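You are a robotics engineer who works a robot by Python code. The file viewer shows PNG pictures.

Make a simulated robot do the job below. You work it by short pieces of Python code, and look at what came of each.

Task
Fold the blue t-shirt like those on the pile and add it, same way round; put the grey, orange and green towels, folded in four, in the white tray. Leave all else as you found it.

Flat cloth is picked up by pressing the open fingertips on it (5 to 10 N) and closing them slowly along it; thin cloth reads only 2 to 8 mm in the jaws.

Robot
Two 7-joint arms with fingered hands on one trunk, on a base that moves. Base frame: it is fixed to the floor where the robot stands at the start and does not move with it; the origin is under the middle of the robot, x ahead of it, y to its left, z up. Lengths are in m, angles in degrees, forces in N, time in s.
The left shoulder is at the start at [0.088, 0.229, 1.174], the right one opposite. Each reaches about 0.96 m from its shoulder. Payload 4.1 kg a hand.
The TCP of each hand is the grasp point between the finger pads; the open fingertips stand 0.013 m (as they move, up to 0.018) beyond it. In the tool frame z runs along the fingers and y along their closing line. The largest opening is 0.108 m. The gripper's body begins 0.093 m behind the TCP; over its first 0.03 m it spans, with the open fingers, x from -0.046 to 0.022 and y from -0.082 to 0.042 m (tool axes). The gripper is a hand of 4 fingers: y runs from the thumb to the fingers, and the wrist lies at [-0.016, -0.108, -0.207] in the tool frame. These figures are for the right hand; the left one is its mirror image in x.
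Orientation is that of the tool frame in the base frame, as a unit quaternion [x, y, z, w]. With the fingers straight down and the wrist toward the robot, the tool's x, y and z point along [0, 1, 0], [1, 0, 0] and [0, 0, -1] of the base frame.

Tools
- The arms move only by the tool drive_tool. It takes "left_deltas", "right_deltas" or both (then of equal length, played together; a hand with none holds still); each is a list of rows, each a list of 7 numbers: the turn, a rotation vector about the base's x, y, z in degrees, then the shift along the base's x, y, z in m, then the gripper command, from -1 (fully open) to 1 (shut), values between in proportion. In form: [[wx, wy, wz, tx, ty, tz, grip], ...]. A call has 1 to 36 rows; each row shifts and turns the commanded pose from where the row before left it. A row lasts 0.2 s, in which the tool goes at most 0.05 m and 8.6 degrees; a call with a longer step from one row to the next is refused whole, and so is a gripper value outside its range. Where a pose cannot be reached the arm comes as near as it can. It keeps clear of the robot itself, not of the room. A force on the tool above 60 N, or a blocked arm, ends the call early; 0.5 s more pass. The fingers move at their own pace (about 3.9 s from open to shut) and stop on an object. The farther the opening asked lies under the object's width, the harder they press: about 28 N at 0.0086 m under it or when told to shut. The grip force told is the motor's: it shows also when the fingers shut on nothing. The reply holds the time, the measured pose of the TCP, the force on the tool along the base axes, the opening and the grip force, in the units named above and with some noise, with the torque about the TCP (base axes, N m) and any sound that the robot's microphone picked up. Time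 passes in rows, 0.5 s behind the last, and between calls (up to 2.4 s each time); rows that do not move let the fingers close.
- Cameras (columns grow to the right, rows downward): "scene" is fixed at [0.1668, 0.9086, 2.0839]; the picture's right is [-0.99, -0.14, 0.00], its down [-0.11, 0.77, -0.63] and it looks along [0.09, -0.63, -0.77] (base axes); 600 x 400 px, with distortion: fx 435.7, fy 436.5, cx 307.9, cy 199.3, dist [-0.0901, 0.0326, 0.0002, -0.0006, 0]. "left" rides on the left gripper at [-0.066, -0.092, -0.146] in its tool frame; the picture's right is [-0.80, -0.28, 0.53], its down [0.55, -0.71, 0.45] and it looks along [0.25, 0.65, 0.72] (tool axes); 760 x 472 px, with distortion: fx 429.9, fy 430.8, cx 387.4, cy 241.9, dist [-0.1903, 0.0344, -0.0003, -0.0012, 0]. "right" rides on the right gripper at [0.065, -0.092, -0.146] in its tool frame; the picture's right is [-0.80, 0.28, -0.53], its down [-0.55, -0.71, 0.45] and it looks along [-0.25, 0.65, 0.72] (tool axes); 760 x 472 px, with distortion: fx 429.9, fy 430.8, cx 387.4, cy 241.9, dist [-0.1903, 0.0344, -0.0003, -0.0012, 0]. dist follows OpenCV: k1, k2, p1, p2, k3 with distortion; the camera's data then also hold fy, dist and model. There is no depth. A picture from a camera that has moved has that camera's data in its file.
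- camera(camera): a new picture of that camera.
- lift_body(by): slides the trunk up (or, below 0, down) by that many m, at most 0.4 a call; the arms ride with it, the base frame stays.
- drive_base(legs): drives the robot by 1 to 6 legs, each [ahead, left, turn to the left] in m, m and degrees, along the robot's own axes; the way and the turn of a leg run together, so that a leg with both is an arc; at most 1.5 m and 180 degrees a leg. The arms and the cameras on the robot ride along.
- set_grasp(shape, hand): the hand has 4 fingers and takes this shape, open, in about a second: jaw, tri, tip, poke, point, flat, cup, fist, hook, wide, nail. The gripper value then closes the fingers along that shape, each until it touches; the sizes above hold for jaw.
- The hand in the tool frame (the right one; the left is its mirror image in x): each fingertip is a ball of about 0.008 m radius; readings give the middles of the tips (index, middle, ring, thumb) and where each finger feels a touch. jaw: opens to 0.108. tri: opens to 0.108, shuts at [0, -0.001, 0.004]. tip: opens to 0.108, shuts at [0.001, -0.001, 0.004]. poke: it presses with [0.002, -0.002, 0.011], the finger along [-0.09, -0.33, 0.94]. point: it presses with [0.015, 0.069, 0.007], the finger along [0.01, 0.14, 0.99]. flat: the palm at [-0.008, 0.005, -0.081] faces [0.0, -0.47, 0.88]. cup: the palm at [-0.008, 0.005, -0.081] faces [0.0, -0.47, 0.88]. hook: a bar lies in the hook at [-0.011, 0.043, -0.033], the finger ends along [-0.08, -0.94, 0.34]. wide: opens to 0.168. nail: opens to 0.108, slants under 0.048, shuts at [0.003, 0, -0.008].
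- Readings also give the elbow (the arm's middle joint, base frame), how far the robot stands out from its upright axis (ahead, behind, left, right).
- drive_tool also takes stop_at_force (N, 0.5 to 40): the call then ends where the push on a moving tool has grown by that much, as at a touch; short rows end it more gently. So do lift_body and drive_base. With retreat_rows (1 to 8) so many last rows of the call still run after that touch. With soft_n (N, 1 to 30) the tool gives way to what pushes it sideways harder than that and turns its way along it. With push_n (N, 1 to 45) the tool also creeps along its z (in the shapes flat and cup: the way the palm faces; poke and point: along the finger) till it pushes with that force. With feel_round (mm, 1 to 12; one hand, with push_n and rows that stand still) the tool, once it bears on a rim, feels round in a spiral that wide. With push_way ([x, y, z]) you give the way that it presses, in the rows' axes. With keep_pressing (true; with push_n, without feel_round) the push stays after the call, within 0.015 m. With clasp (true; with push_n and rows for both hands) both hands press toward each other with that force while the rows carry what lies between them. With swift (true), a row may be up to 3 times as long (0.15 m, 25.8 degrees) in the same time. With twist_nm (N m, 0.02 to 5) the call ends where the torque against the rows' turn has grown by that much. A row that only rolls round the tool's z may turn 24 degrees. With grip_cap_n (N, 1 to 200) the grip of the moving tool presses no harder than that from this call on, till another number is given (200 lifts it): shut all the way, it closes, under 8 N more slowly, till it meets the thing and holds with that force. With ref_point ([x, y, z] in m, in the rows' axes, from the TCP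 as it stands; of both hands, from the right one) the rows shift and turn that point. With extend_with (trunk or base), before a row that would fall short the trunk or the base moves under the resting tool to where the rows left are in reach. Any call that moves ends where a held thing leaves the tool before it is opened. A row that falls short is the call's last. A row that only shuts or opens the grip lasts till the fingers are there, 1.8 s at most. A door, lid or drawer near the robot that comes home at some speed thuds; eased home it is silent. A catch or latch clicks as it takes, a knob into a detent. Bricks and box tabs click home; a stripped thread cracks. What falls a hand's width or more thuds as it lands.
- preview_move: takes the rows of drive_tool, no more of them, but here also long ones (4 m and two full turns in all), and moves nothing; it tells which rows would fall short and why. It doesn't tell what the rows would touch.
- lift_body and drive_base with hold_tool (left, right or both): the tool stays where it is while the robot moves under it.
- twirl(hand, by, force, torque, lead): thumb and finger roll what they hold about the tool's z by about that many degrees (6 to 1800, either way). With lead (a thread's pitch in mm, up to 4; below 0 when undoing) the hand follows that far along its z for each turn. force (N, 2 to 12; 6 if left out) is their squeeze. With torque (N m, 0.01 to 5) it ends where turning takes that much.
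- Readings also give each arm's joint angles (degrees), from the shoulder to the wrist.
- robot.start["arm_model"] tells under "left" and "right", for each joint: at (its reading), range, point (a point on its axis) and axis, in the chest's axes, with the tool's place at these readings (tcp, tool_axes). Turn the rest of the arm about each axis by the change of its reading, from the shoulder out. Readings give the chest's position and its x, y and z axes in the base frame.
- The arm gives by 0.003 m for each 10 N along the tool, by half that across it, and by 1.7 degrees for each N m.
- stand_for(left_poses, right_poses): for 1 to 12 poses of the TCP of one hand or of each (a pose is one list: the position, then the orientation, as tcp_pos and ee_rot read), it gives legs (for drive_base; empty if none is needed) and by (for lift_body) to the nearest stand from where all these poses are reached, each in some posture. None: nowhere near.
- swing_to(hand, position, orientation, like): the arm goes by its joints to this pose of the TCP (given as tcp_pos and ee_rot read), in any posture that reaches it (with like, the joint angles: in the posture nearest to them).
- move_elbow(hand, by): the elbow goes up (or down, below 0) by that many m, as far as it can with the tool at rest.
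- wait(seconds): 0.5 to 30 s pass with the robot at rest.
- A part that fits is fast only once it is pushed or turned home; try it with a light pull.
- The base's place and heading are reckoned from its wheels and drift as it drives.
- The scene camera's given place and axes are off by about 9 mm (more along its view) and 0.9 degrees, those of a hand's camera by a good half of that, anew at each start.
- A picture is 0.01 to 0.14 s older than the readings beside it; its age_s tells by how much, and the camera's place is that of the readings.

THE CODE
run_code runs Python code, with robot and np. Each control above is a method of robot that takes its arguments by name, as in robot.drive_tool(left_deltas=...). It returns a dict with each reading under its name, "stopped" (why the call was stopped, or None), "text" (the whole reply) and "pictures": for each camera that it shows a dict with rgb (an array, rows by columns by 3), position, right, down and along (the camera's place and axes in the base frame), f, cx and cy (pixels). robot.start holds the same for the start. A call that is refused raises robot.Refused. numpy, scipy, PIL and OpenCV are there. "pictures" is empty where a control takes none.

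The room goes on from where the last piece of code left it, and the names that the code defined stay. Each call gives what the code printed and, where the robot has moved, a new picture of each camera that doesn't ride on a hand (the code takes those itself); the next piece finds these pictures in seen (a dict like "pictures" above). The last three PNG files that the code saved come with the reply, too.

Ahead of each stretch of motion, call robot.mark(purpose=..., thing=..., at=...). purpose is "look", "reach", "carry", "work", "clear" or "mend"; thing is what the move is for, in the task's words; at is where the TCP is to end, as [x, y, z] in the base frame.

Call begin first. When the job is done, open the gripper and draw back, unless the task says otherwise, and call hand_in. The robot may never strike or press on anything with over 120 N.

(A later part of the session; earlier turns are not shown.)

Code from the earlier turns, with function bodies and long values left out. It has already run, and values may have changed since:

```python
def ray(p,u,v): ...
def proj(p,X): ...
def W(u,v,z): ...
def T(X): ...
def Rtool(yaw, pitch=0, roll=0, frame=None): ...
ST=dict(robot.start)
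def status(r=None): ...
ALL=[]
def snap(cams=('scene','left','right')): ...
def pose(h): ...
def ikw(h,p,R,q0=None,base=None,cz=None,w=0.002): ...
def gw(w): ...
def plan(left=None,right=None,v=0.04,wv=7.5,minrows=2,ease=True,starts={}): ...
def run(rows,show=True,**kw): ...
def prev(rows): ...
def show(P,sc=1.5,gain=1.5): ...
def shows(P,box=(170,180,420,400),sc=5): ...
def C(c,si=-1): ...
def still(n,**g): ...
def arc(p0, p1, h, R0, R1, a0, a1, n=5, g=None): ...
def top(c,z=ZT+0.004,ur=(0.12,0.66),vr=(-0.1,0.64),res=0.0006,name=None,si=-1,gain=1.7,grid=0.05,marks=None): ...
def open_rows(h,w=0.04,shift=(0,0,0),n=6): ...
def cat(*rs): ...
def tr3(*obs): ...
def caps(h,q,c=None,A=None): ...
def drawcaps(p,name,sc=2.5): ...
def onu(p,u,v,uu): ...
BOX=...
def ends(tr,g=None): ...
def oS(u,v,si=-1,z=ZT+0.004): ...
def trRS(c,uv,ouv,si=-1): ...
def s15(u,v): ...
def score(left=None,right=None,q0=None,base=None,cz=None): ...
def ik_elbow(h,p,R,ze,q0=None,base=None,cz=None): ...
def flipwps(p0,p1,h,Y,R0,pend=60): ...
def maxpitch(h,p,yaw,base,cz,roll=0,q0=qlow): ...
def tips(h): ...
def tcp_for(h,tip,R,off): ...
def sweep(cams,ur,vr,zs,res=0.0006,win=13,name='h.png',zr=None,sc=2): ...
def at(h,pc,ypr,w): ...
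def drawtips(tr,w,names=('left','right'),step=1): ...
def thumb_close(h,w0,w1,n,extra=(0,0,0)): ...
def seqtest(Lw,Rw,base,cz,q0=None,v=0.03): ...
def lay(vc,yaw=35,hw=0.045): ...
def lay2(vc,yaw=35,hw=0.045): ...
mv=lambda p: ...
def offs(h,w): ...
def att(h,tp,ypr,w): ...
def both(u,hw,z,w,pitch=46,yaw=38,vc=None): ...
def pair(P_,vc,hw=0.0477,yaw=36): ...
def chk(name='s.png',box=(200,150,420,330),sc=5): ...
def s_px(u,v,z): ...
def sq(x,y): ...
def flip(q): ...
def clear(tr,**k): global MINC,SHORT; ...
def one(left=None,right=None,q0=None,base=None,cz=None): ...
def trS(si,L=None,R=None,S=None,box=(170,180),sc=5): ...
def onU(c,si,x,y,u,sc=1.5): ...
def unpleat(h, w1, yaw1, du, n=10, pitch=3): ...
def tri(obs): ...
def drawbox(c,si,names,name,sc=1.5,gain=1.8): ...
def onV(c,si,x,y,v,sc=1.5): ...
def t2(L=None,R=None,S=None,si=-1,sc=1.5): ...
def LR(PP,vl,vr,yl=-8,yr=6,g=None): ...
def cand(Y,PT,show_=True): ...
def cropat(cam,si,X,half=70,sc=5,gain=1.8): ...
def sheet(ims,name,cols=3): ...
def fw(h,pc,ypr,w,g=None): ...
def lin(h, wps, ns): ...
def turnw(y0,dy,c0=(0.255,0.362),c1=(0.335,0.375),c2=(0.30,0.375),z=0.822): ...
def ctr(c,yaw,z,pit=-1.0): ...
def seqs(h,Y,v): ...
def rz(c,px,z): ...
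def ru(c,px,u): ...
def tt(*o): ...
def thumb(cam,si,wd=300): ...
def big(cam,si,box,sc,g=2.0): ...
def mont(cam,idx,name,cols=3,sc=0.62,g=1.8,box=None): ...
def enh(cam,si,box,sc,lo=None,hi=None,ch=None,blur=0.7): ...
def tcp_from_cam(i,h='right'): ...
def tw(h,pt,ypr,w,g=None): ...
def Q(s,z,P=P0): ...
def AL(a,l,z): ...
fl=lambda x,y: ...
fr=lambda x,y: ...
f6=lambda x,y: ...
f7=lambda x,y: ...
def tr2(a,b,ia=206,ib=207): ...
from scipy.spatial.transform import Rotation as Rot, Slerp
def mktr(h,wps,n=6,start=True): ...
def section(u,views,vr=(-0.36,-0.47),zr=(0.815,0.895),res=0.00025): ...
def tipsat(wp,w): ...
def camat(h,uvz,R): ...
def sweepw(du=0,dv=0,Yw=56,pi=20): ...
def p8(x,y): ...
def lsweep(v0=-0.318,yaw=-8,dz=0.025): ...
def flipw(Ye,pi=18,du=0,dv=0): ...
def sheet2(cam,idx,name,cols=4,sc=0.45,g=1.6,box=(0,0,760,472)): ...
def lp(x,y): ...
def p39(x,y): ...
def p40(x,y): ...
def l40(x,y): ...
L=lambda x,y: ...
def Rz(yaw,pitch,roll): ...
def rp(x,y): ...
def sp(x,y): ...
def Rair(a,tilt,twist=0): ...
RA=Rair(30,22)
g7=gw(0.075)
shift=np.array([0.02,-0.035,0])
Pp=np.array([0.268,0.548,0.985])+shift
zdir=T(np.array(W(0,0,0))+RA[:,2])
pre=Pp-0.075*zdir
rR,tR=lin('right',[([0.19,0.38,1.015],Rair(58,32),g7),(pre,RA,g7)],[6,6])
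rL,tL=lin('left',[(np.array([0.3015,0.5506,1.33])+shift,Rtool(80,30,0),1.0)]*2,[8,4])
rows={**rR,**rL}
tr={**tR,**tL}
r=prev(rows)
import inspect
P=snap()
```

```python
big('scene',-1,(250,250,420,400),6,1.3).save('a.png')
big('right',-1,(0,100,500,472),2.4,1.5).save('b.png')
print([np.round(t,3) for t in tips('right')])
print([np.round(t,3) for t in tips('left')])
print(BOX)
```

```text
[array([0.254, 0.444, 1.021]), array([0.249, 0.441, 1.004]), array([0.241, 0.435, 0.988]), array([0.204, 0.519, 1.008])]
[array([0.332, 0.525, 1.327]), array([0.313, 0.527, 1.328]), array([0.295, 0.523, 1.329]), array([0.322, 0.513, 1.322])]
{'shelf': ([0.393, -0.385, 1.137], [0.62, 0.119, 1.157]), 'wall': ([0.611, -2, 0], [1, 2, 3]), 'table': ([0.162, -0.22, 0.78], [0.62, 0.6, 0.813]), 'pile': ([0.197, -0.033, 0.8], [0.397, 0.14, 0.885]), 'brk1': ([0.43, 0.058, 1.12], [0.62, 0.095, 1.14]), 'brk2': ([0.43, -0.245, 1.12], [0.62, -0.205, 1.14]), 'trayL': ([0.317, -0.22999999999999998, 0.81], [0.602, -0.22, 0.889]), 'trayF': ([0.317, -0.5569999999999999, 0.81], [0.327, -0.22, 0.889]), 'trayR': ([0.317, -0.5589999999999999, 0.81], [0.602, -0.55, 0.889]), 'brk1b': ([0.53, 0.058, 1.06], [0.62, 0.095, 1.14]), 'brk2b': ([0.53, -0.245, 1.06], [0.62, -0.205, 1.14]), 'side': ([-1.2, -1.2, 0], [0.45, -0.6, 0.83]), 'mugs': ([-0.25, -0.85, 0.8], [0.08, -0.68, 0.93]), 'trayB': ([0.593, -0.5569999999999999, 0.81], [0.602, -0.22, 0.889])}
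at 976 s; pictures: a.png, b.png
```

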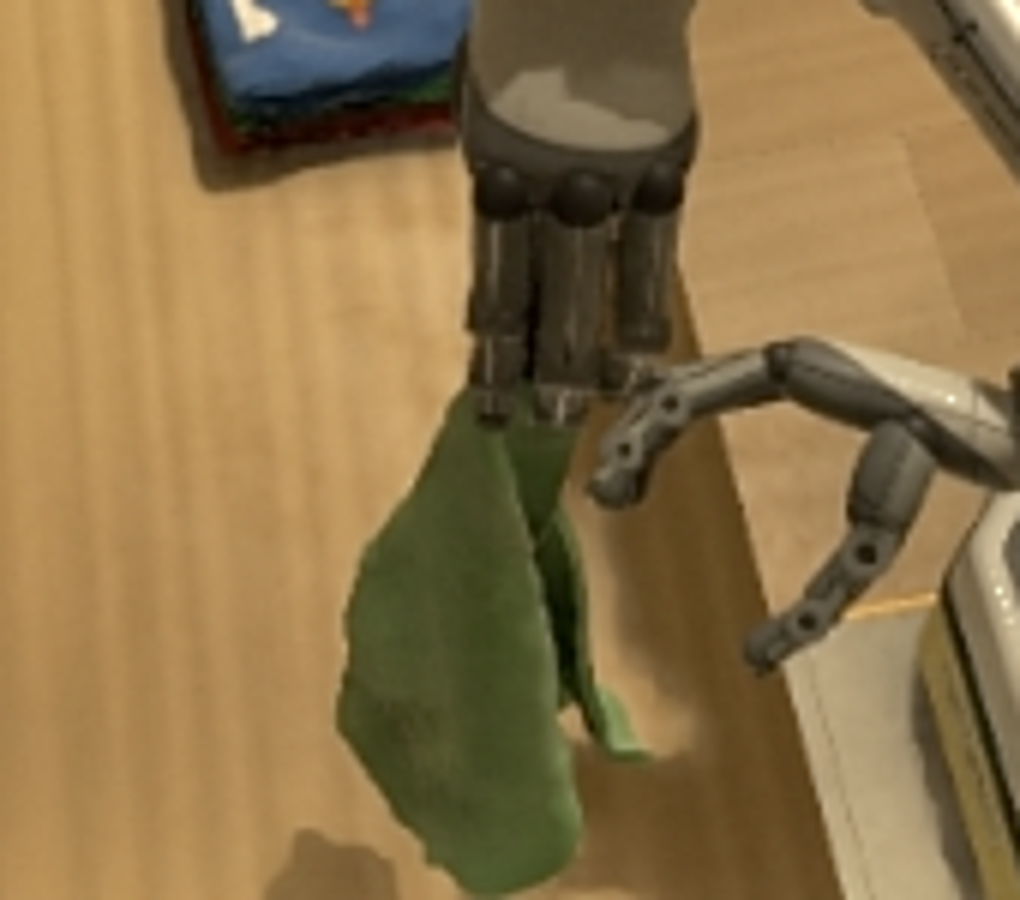

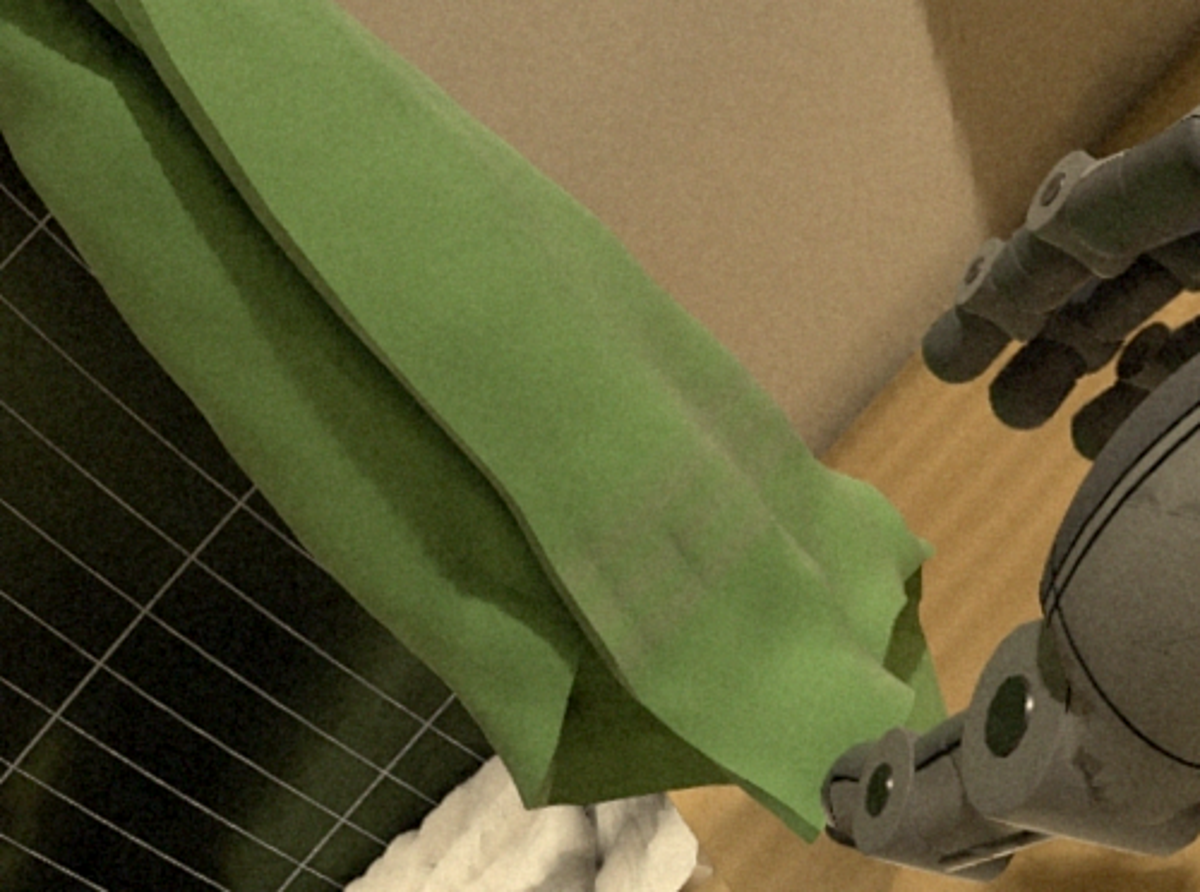

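```python
print(tri([('right',-1,815/2.4,100+842/2.4),('scene',-1,250+655/6,250+757/6)]))
print(tri([('right',-1,635/2.4,100+695/2.4),('scene',-1,250+600/6,250+690/6)]))
print(tri([('right',-1,735/2.4,100+782/2.4),('scene',-1,250+612/6,250+745/6)]))
def epi(c1,px,c2,zs):
    for z in zs:
        X=rz(C(c1,-1),px,z); print(z,X.round(3),np.round(proj(C(c2,-1),W(*X)),1))
def alongray(c1,px,c2,ds):
    o,d=ray(C(c1,-1),*px); d=d/np.linalg.norm(d)
    for s in ds:
        X=o+d*s; q=np.array(proj(C(c2,-1),X)).ravel(); print(s,T(X).round(3),((q[:2]-250)*6).round(0))
for px in [(815/2.4,100+842/2.4),(635/2.4,100+695/2.4),(510/2.4,100+510/2.4),(912/2.4,100+690/2.4),(932/2.4,100+550/2.4),(535/2.4,100+808/2.4)]:
    print(px); alongray('right',px,'scene',[0.18,0.21,0.24,0.27,0.30,0.33,0.36])
print(T(C('right',-1)['position']))
```

```text
(array([0.257, 0.536, 0.964]), [0.0058, 0.0058])
(array([0.278, 0.528, 1.014]), [0.0145, 0.0145])
(array([0.275, 0.535, 0.979]), [0.0091, 0.0091])
(339.58333333333337, 450.83333333333337)
0.18 [0.211 0.531 1.006] [779. 709.]
0.21 [0.232 0.536 0.985] [726. 744.]
0.24 [0.253 0.541 0.964] [674. 779.]
0.27 [0.275 0.545 0.944] [623. 813.]
0.3 [0.296 0.55  0.923] [573. 846.]
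0.33 [0.317 0.555 0.902] [524. 879.]
0.36 [0.338 0.559 0.882] [477. 910.]
(264.58333333333337, 389.58333333333337)
0.18 [0.234 0.533 1.036] [734. 700.]
0.21 [0.259 0.538 1.02 ] [672. 736.]
0.24 [0.284 0.543 1.004] [611. 771.]
0.27 [0.309 0.548 0.989] [550. 805.]
0.3 [0.334 0.553 0.973] [491. 838.]
0.33 [0.36  0.558 0.957] [432. 871.]
0.36 [0.385 0.563 0.942] [374. 904.]
(212.5, 312.5)
0.18 [0.251 0.525 1.067] [696. 662.]
0.21 [0.279 0.528 1.057] [626. 692.]
0.24 [0.307 0.532 1.046] [557. 721.]
0.27 [0.335 0.535 1.036] [488. 751.]
0.3 [0.363 0.539 1.026] [420. 779.]
0.33 [0.39  0.543 1.015] [352. 808.]
0.36 [0.418 0.546 1.005] [284. 836.]
(380.0, 387.5)
0.18 [0.215 0.502 1.007] [751. 641.]
0.21 [0.237 0.502 0.987] [694. 665.]
0.24 [0.259 0.502 0.966] [639. 689.]
0.27 [0.281 0.502 0.946] [586. 713.]
0.3 [0.303 0.502 0.925] [533. 735.]
0.33 [0.325 0.501 0.905] [482. 757.]
0.36 [0.347 0.501 0.885] [432. 779.]
(388.33333333333337, 329.1666666666667)
0.18 [0.223 0.482 1.018] [724. 588.]
0.21 [0.246 0.479 0.999] [664. 605.]
0.24 [0.269 0.475 0.98 ] [605. 621.]
0.27 [0.292 0.472 0.962] [548. 637.]
0.3 [0.316 0.468 0.943] [492. 652.]
0.33 [0.339 0.465 0.924] [437. 667.]
0.36 [0.362 0.461 0.906] [384. 682.]
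(222.91666666666669, 436.6666666666667)
0.18 [0.229 0.556 1.038] [761. 754.]
0.21 [0.254 0.565 1.023] [702. 799.]
0.24 [0.278 0.574 1.008] [644. 843.]
0.27 [0.302 0.583 0.993] [587. 887.]
0.3 [0.326 0.592 0.977] [530. 929.]
0.33 [0.351 0.601 0.962] [473. 972.]
0.36 [0.375 0.61  0.947] [ 417. 1014.]
[0.0834 0.5034 1.1295]
at 976 s; pictures: none, as the robot has not moved
```

```python
big('left',-1,(330,270,640,472),4,1.8).save('a.png')
big('scene',-1,(300,300,370,400),11,1.9).save('b.png')
sheet2('left',[240,241,242,243,244,245],'c.png',3,1.4,1.8,(300,230,660,472))
for i in range(236,248): print(i,list(ALL[i].keys()), T(ALL[i]['left']['position']).round(3) if 'left' in ALL[i] else None)
```

```text
236 ['scene', 'left', 'right'] [-0.124  0.791  1.1  ]
237 ['scene', 'left', 'right'] [-0.124  0.791  1.1  ]
238 ['scene', 'left', 'right'] [-0.125  0.791  1.1  ]
239 ['scene', 'left', 'right'] [-0.124  0.791  1.1  ]
240 ['scene', 'left', 'right'] [-0.124  0.79   1.1  ]
241 ['scene', 'left', 'right'] [0.213 0.477 0.978]
242 ['scene', 'left', 'right'] [0.236 0.463 0.899]
243 ['scene', 'left', 'right'] [0.123 0.475 1.348]
244 ['scene', 'left', 'right'] [0.123 0.475 1.348]
245 ['scene', 'left', 'right'] [0.34  0.389 1.41 ]
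246 ['scene', 'left', 'right'] [0.359 0.355 1.409]
247 ['scene', 'left', 'right'] [0.359 0.355 1.409]
at 976 s; pictures: a.png, b.png, c.png
```

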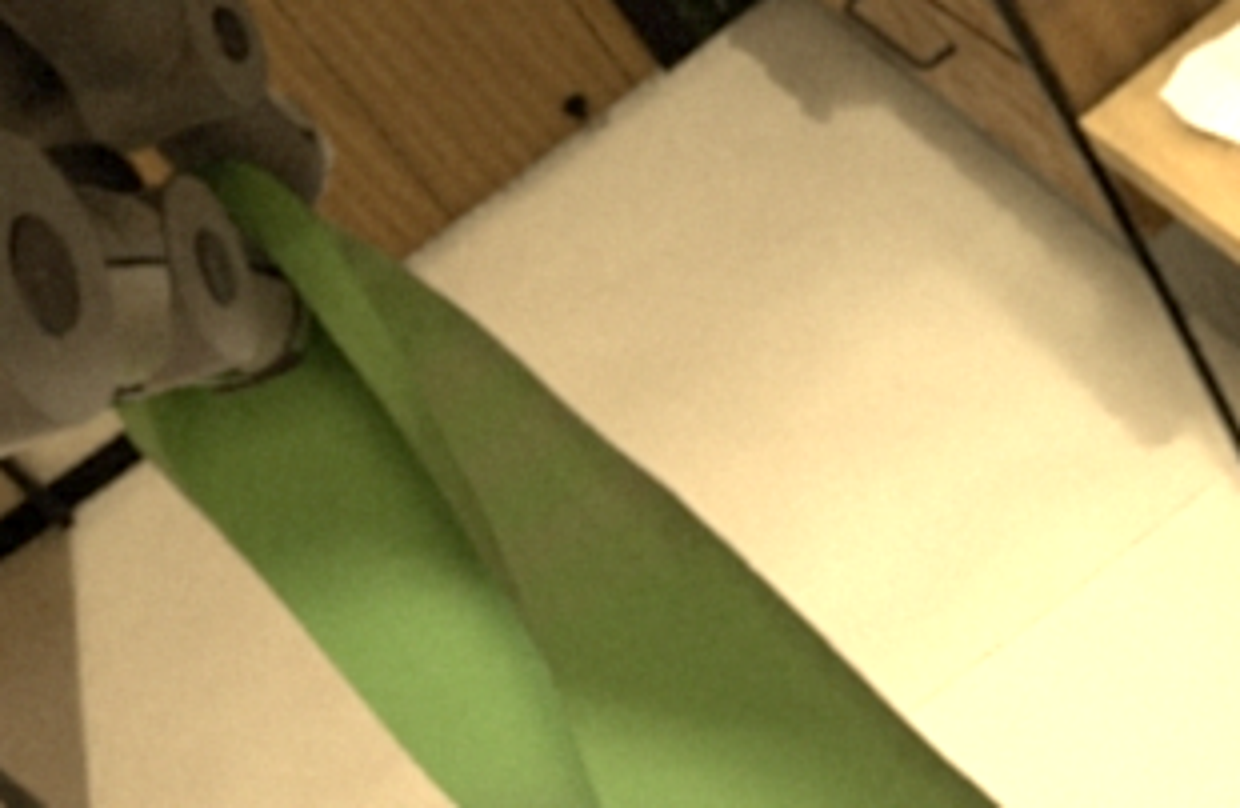

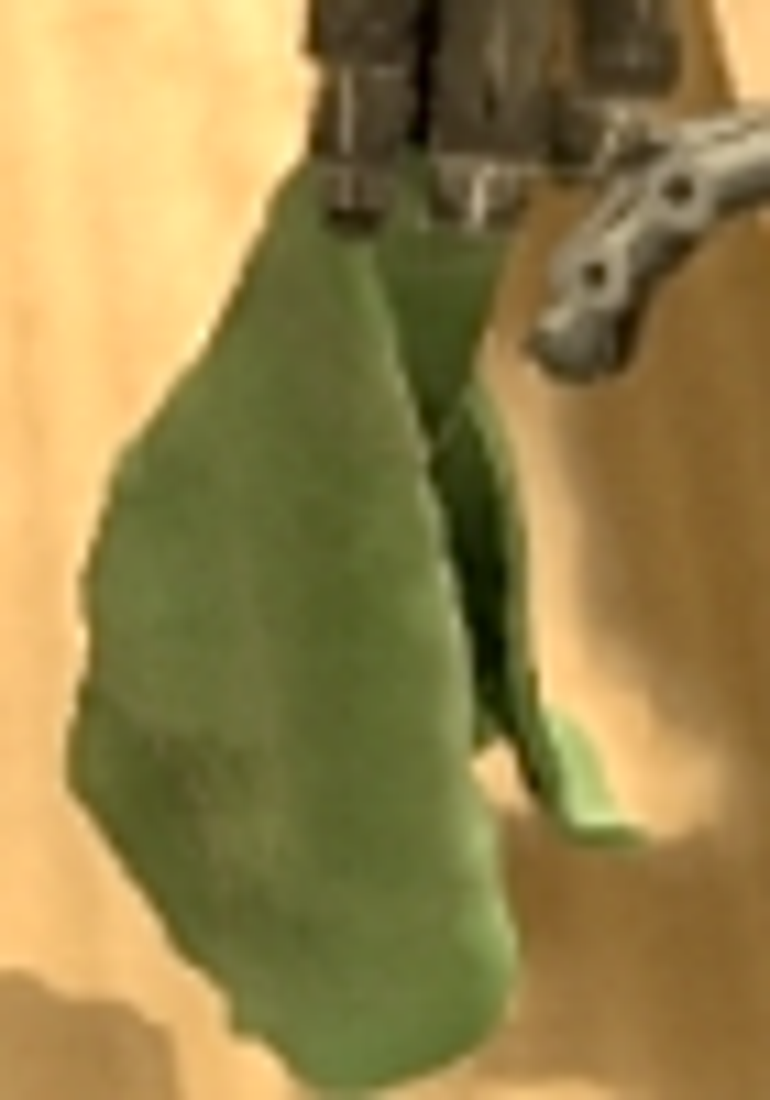

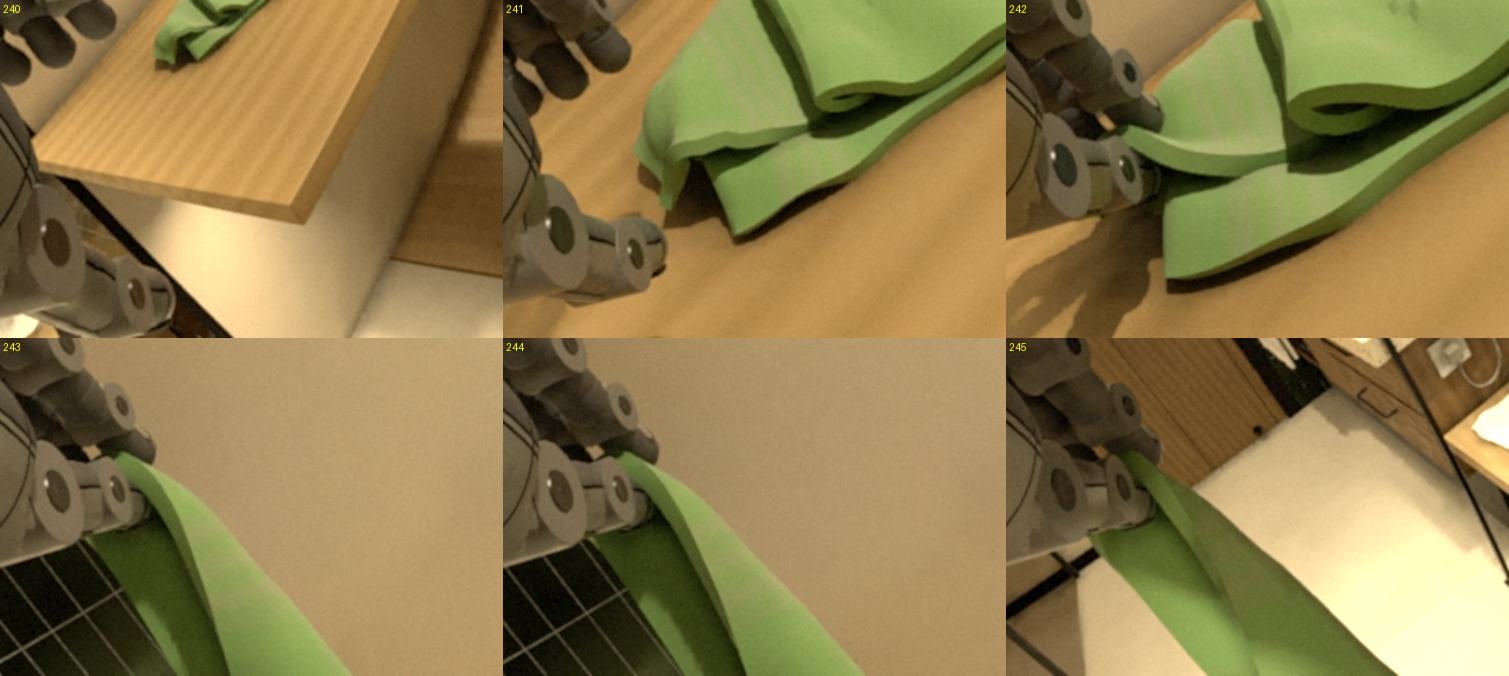

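```python
print([j['range'] for j in robot.start['arm_model']['right']['joints']] if 'joints' in robot.start['arm_model']['right'] else robot.start['arm_model']['right'])
qR=np.array(ST['right_joint angles']);qL=np.array(ST['left_joint angles'])
for v in(0.52,0.48,0.44,0.40):
  for u in (0.30,0.26):
    for tilt in (22,35,48):
        o=[]
        for a in(30,20,10,0):
            q,e,er,_=ikw('right',W(u,v,0.99),Rair(a,tilt),qR,None,None); o.append((a,round(e,3),round(er,1)))
        print(u,v,tilt,str(o).replace('np.float64',''))
for v in(0.517,0.48,0.44,0.40):
    o=[]
    for yw in(80,90,100,110):
        q,e,er,_=ikw('left',W(0.32,v,1.33),Rtool(yw,30,0),qL,None,None); o.append((yw,round(e,3),round(er,1)))
    print(v,str(o).replace('np.float64',''))
```

```text
{'at': [127.15, 63.07, -74.84, 84.44, -81.61, 95.49, -129.44], 'range': [[-66.0, 170.0], [-23.0, 147.0], [-147.0, 147.0], [2.0, 144.0], [-164.0, 164.0], [-115.0, 115.0], [-172.0, 172.0]], 'point': [[0.0663, -0.1663, 0.0004], [0.0835, -0.2296, 0.0338], [0.1471, -0.2942, 0.1044], [0.3076, -0.4187, 0.282], [0.3708, -0.3577, 0.3487], [0.4306, -0.1437, 0.4214], [0.464, -0.1437, 0.3776]], 'axis': [[-0.001, -0.9555, 0.295], [0.6064, -0.2351, -0.7596], [0.5529, -0.562, 0.6153], [-0.7347, 0.0195, 0.6781], [0.4448, 0.7686, 0.4598], [-0.6139, 0.6355, -0.4684], [0.6067, 0.0001, -0.795]], 'slides': [False, False, False, False, False, False, False], 'tcp': [0.5401, -0.1275, 0.2151], 'tool_axes': [[0.0001, 1.0, 0.0002], [1.0, -0.0001, 0.0061], [0.0061, 0.0002, -1.0]]}
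0.3 0.52 22 [(30, (0.0), (0.0)), (20, (0.0), (0.0)), (10, (0.0), (0.0)), (0, (0.0), (0.0))]
0.3 0.52 35 [(30, (0.0), (0.0)), (20, (0.0), (0.0)), (10, (0.0), (0.0)), (0, (0.0), (0.0))]
0.3 0.52 48 [(30, (0.0), (0.0)), (20, (0.0), (0.0)), (10, (0.0), (0.0)), (0, (0.0), (0.0))]
0.26 0.52 22 [(30, (0.0), (0.0)), (20, (0.0), (0.0)), (10, (0.0), (0.0)), (0, (0.0), (0.0))]
0.26 0.52 35 [(30, (0.0), (0.0)), (20, (0.0), (0.0)), (10, (0.0), (0.0)), (0, (0.0), (0.0))]
0.26 0.52 48 [(30, (0.0), (0.0)), (20, (0.0), (0.0)), (10, (0.0), (0.0)), (0, (0.0), (0.0))]
0.3 0.48 22 [(30, (0.0), (0.0)), (20, (0.0), (0.0)), (10, (0.0), (0.0)), (0, (0.0), (0.0))]
0.3 0.48 35 [(30, (0.0), (0.0)), (20, (0.0), (0.0)), (10, (0.0), (0.0)), (0, (0.0), (0.0))]
0.3 0.48 48 [(30, (0.0), (0.0)), (20, (0.0), (0.0)), (10, (0.0), (0.0)), (0, (0.0), (0.0))]
0.26 0.48 22 [(30, (0.0), (0.0)), (20, (0.0), (0.0)), (10, (0.0), (0.0)), (0, (0.0), (0.0))]
0.26 0.48 35 [(30, (0.0), (0.0)), (20, (0.0), (0.0)), (10, (0.0), (0.0)), (0, (0.0), (0.0))]
0.26 0.48 48 [(30, (0.0), (0.0)), (20, (0.0), (0.0)), (10, (0.0), (0.0)), (0, (0.0), (0.0))]
0.3 0.44 22 [(30, (0.0), (0.0)), (20, (0.0), (0.0)), (10, (0.0), (0.0)), (0, (0.0), (0.0))]
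0.3 0.44 35 [(30, (0.0), (0.0)), (20, (0.0), (0.0)), (10, (0.0), (0.0)), (0, (0.0), (0.0))]
0.3 0.44 48 [(30, (0.0), (0.0)), (20, (0.0), (0.0)), (10, (0.0), (0.0)), (0, (0.0), (0.0))]
0.26 0.44 22 [(30, (0.0), (0.0)), (20, (0.0), (0.0)), (10, (0.0), (0.0)), (0, (0.0), (0.0))]
0.26 0.44 35 [(30, (0.0), (0.0)), (20, (0.0), (0.0)), (10, (0.0), (0.0)), (0, (0.0), (0.0))]
0.26 0.44 48 [(30, (0.0), (0.0)), (20, (0.0), (0.0)), (10, (0.0), (0.0)), (0, (0.0), (0.0))]
0.3 0.4 22 [(30, (0.0), (0.0)), (20, (0.0), (0.0)), (10, (0.0), (0.0)), (0, (0.0), (0.0))]
0.3 0.4 35 [(30, (0.0), (0.0)), (20, (0.0), (0.0)), (10, (0.0), (0.0)), (0, (0.0), (0.0))]
0.3 0.4 48 [(30, (0.0), (0.0)), (20, (0.0), (0.0)), (10, (0.0), (0.0)), (0, (0.0), (0.0))]
0.26 0.4 22 [(30, (0.0), (0.0)), (20, (0.0), (0.0)), (10, (0.0), (0.0)), (0, (0.0), (0.0))]
0.26 0.4 35 [(30, (0.0), (0.0)), (20, (0.0), (0.0)), (10, (0.0), (0.0)), (0, (0.0), (0.0))]
0.26 0.4 48 [(30, (0.0), (0.0)), (20, (0.0), (0.0)), (10, (0.0), (0.0)), (0, (0.0), (0.0))]
0.517 [(80, (0.0), (0.0)), (90, (0.003), (2.4)), (100, (0.013), (10.5)), (110, (0.022), (18.5))]
0.48 [(80, (0.0), (0.0)), (90, (0.007), (5.0)), (100, (0.017), (12.9)), (110, (0.027), (20.7))]
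0.44 [(80, (0.0), (0.2)), (90, (0.011), (7.8)), (100, (0.022), (15.6)), (110, (0.032), (23.2))]
0.4 [(80, (0.006), (3.3)), (90, (0.017), (10.7)), (100, (0.027), (18.3)), (110, (0.038), (25.7))]
at 976 s; pictures: none, as the robot has not moved
```

```python
for a,tilt in((15,22),(5,22),(15,35),(5,35),(5,10)):
    R=Rair(a,tilt); zt=T(W(0,0,0)+R[:,2])-T(W(0,0,0))
    Pp=np.array([0.300,0.519,0.985])
    rows,tr=lin('right',[(Pp-zt*0.06,R,gw(0.06)),(Pp,R,gw(0.06))],[4,4])
    print(a,tilt,(Pp-zt*0.06).round(3)); clear(tr); r=prev(rows)
```

```text
15 22 [0.246 0.505 1.007]
n 9 short {} {} {'right': array([  99.,    1.,  -89.,   71., -148.,  105.,    9.])}
8 rows; every row is in reach
right fingertips at the last pose, as now bent (base frame): [[0.16, 0.551, 0.992], [0.154, 0.548, 0.975], [0.145, 0.541, 0.959], [0.106, 0.624, 0.979]]
5 22 [0.245 0.514 1.007]
n 9 short {} {} {'right': array([ 103.,   -6.,  -95.,   58., -136.,  106.,   12.])}
8 rows; every row is in reach
right fingertips at the last pose, as now bent (base frame): [[0.153, 0.547, 0.992], [0.147, 0.544, 0.975], [0.137, 0.539, 0.959], [0.113, 0.627, 0.979]]
15 35 [0.253 0.506 1.019]
n 9 short {} {} {'right': array([  96.,    3.,  -80.,   69., -144.,  106.,   -6.])}
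8 rows; every row is in reach
right fingertips at the last pose, as now bent (base frame): [[0.161, 0.552, 0.99], [0.152, 0.547, 0.975], [0.141, 0.538, 0.962], [0.105, 0.623, 0.979]]
5 35 [0.251 0.515 1.019]
n 9 short {} {} {'right': array([ 102.,   -4.,  -86.,   56., -134.,  106.,   -1.])}
8 rows; every row is in reach
right fingertips at the last pose, as now bent (base frame): [[0.154, 0.547, 0.99], [0.145, 0.543, 0.975], [0.132, 0.537, 0.962], [0.112, 0.627, 0.979]]
5 10 [0.241 0.514 0.995]
n 9 short {} {} {'right': array([ 105.,  -10., -104.,   56., -137.,  106.,   24.])}
8 rows; right hand would fall short: row 4 (row 4: the arm would meet the robot's body; short by 0.007 m and 4.0 degrees; another posture of the arm reaches the last pose; with extend_with the robot looks for a place from which the rows are in reach)
right fingertips at the last pose, as now bent (base frame): [[0.152, 0.546, 0.993], [0.149, 0.545, 0.975], [0.143, 0.541, 0.957], [0.114, 0.628, 0.979]]
at 977 s; pictures: scene
```

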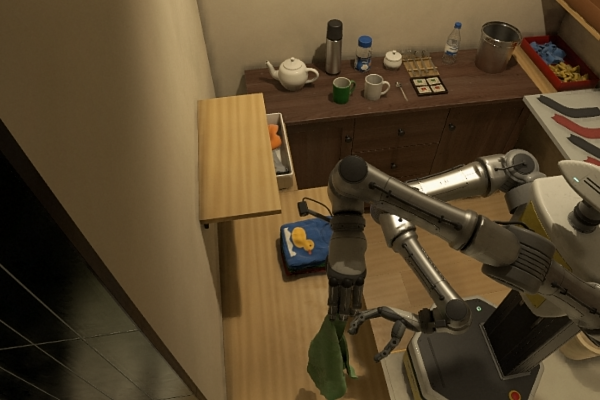

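```python
RA=Rair(5,28); zt=T(W(0,0,0)+RA[:,2])-T(W(0,0,0))
Pp=np.array([0.294,0.520,0.980])
rows,tr=lin('right',[(Pp-zt*0.06,RA,gw(0.062)),(Pp,RA,gw(0.062))],[5,5])
clear(tr); r=prev(rows)
if MINC>0.01 and 'every row' in r['text']:
    robot.mark(purpose='reach',thing='green towel',at=list(map(float,W(*Pp))))
    r=run(rows,grip_cap_n=200)
    P=snap()
    big('scene',-1,(290,290,410,400),8,1.5).save('a.png')
    big('right',-1,(100,100,600,472),2.4,1.5).save('b.png')
    print([np.round(t,3) for t in tips('right')])
```

```text
n 11 short {} {} {'right': array([ 103.,   -5.,  -92.,   58., -134.,  106.,    8.])}
10 rows; every row is in reach
right fingertips at the last pose, as now bent (base frame): [[0.148, 0.546, 0.986], [0.14, 0.543, 0.97], [0.129, 0.537, 0.956], [0.106, 0.627, 0.974]]
t=980.1 stopped=None
 L uvz=[0.3213 0.5181 1.3292] w=0.0000 gf=28.4 F=[-0.8  0.3 -1.1] q=[ 133   22 -120   38  -99  115  -91] elb=[-0.01  0.51  1.43]
 R uvz=[0.2943 0.5209 0.9799] w=0.0616 gf=0.1 F=[0.4 0.9 2.7] q=[ 102   -4  -90   59 -136  108    7] elb=[0.04 0.31 1.2 ]
 base uv=[-0.381  0.356] hd=17.8 chest z=1.155
snap 248
[array([0.305, 0.484, 0.986]), array([0.296, 0.482, 0.97 ]), array([0.285, 0.481, 0.955]), array([0.291, 0.56 , 0.976])]
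at 980 s; pictures: scene, a.png, b.png
```

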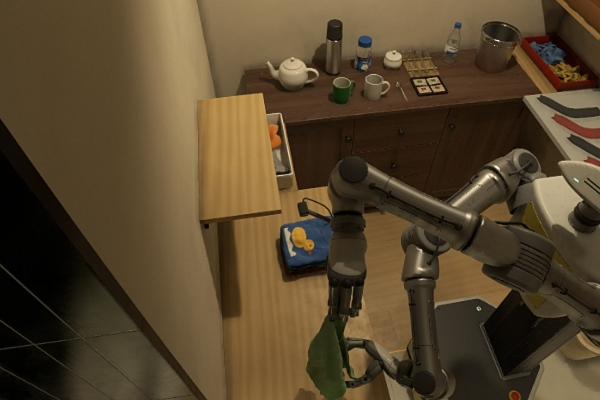

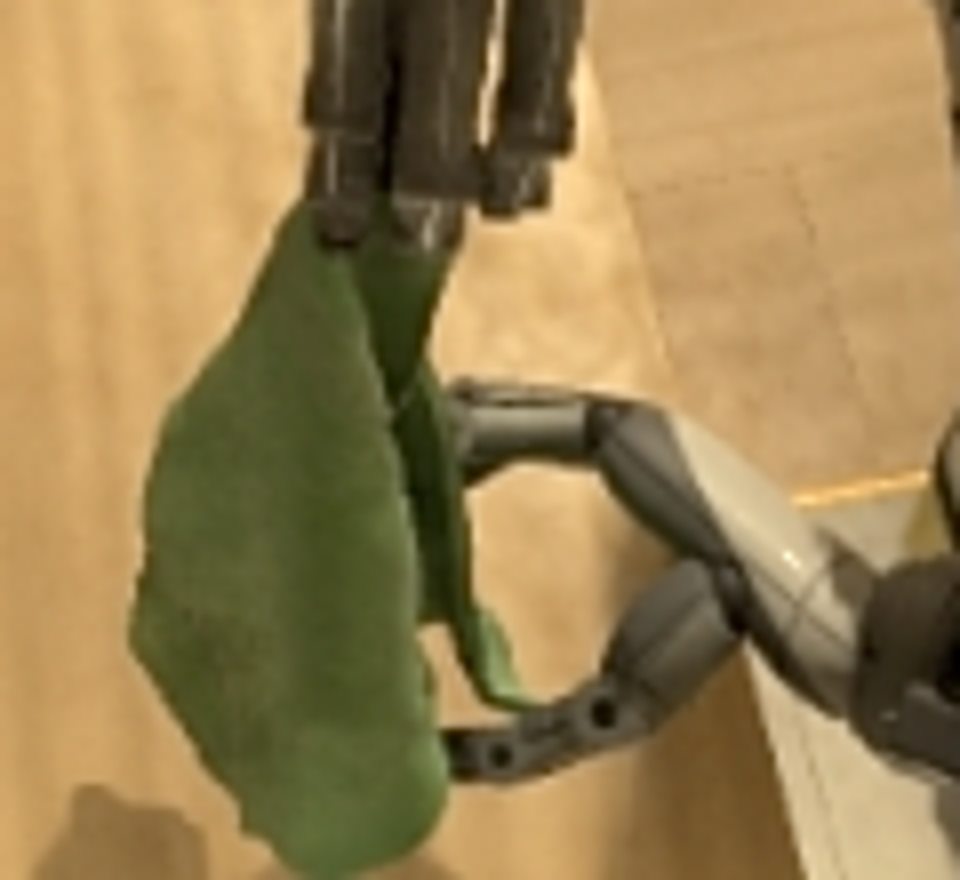

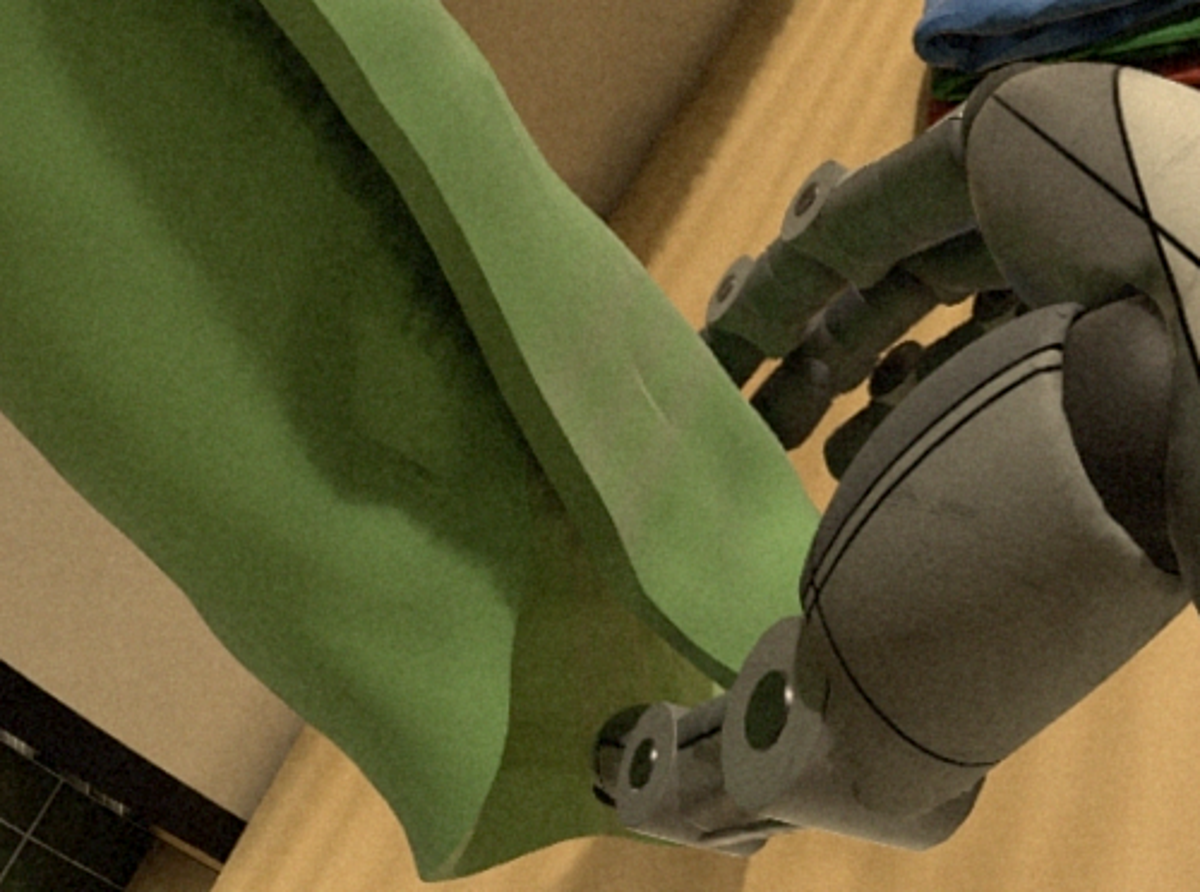

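```python
print(tri([('right',247,635/2.4,100+695/2.4),('right',248,100+640/2.4,100+595/2.4)]))
print(tri([('right',247,535/2.4,100+808/2.4),('right',248,100+425/2.4,100+880/2.4)]))
print(tri([('right',247,678/2.4,100+548/2.4),('right',248,100+650/2.4,100+392/2.4)]))
for X in [(0.257,0.535,0.964),(0.275,0.535,0.979),(0.294,0.52,0.98),(0.291,0.56,0.976)]:
    print(X,(np.array(proj(C('right',248),W(*X))).ravel()[:2]-100)*2.4,(np.array(proj(C('scene',248),W(*X))).ravel()[:2]-290)*8)
```

```text
(array([0.284, 0.544, 1.003]), [0.0016, 0.0016])
(array([0.318, 0.589, 0.982]), [0.0009, 0.0009])
(array([0.29 , 0.514, 1.015]), [0.0026, 0.0026])
(0.257, 0.535, 0.964) [905.2553 681.5964] [562.8393 703.1382]
(0.275, 0.535, 0.979) [771.8668 624.7285] [511.0635 699.4997]
(0.294, 0.52, 0.98) [705.4603 539.5114] [441.3374 661.471 ]
(0.291, 0.56, 0.976) [641.9413 759.484 ] [477.8161 792.6957]
at 980 s; pictures: none, as the robot has not moved
```

```python
robot.mark(purpose='reach',thing='green towel',at=list(map(float,W(0.292,0.518,0.979))))
p0=T(pose('right')[0])
rows,tr=lin('right',[((0.292,0.518,0.979),RA,1.0),((0.292,0.518,0.979),RA,1.0)],[8,6])
r=run(rows,grip_cap_n=200)
P=snap()
big('scene',-1,(290,290,410,400),8,1.5).save('a.png')
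big('right',-1,(100,100,600,472),2.4,1.5).save('b.png')
print([np.round(t,3) for t in tips('right')]); print(r['text'][-600:])
```

```text
t=985.2 stopped=None
 L uvz=[0.3214 0.5181 1.3292] w=0.0000 gf=28.1 F=[-0.8  0.4 -1.2] q=[ 133   22 -120   38  -99  115  -91] elb=[-0.01  0.51  1.43]
 R uvz=[0.2921 0.5179 0.9793] w=0.0023 gf=27.9 F=[2.2 1.4 2.4] q=[ 102   -4  -90   60 -136  108    8] elb=[0.05 0.31 1.2 ]
 base uv=[-0.381  0.356] hd=17.8 chest z=1.155
snap 249
[array([0.302, 0.51 , 0.988]), array([0.291, 0.509, 0.969]), array([0.279, 0.512, 0.954]), array([0.294, 0.518, 0.982])]
ght_gripper_force: 27.9
right_shape: jaw
right_fingertips: [[0.0118, 0.0089, 0.0046], [-0.01, 0.0092, 0.0031], [-0.0289, 0.0049, 0.0001], [0.003, 0.0, 0.0004]]
right_joint angles: [102.1, -3.9, -90.2, 60.5, -135.8, 107.9, 8.0]
right_elbow: [-0.049, 0.305, 1.2]
right joints allow a turn about the tool's z of: [200.0, -20.0]
trunk travel left (down, up): [-0.662, 0.278]
robot x, y, heading: [-0.4711, 0.2243, 17.8]
stands out: [0.75, 0.29, 0.32, 0.32]
chest position: [-0.468, 0.2236, 1.1549]
chest axes: [[0.9516, 0.3074, -0.0048], [-0.3074, 0.9516, -0.0009], [0.0043, 0.0023, 1.0]]
stops so far: 1
at 985 s; pictures: scene, a.png, b.png
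```

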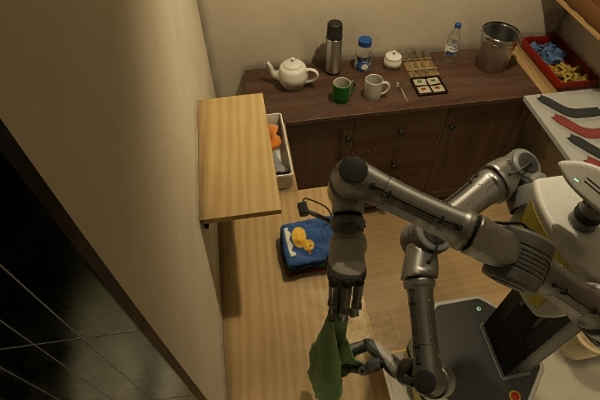

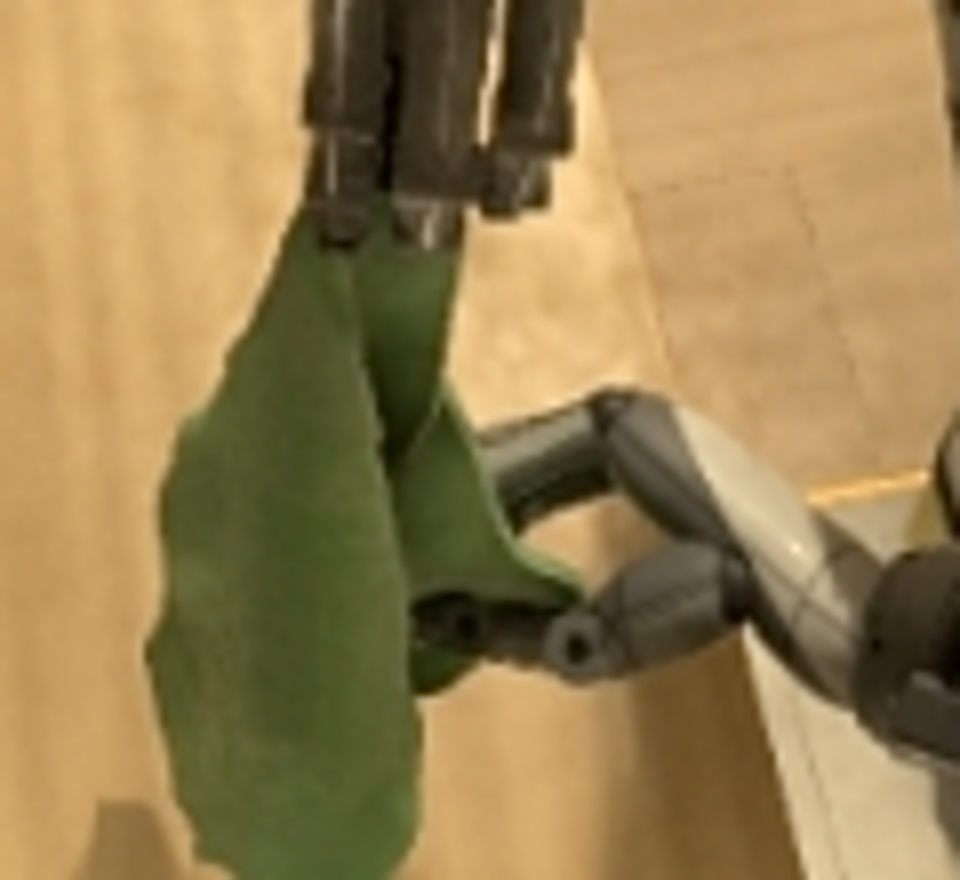

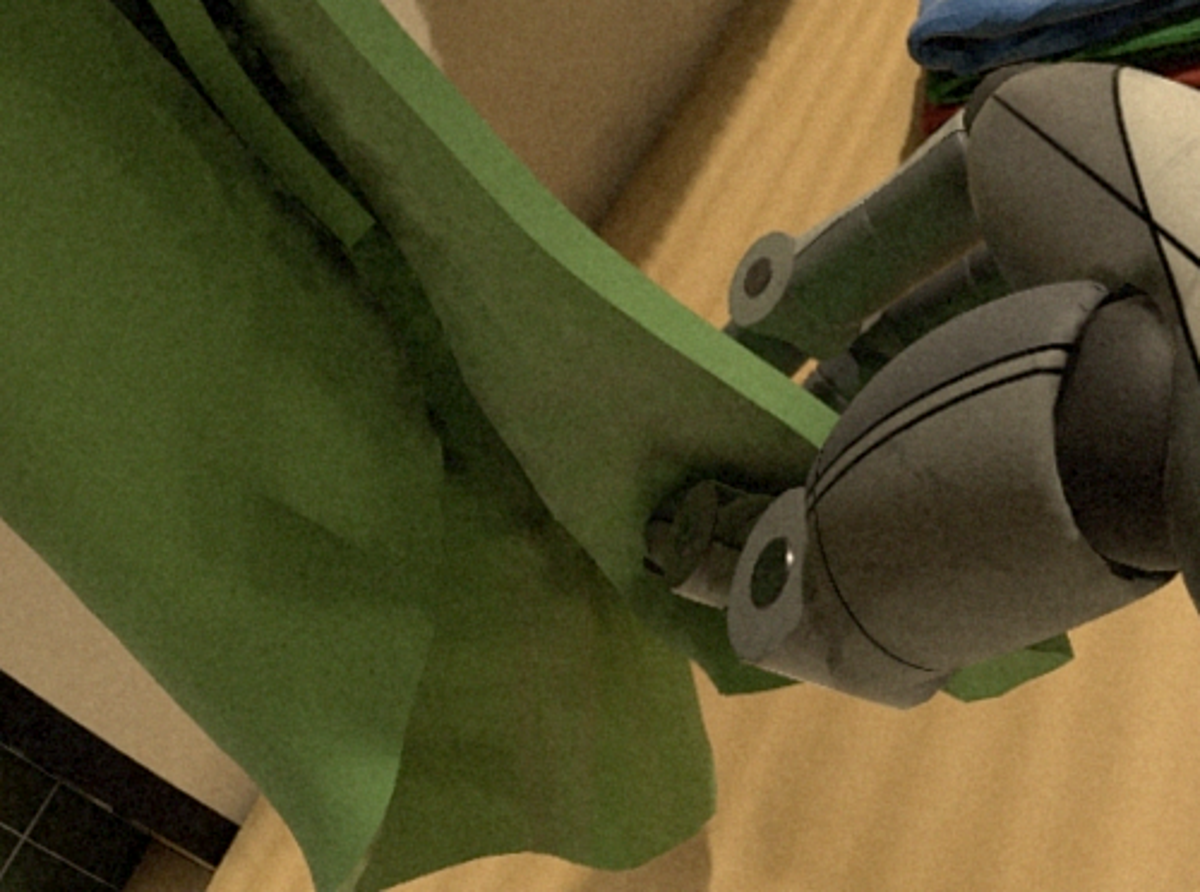

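```python
sheet2('left',[236,240],'c.png',1,1.5,1.5,(0,0,760,472))
```

```text
at 985 s; pictures: c.png
```

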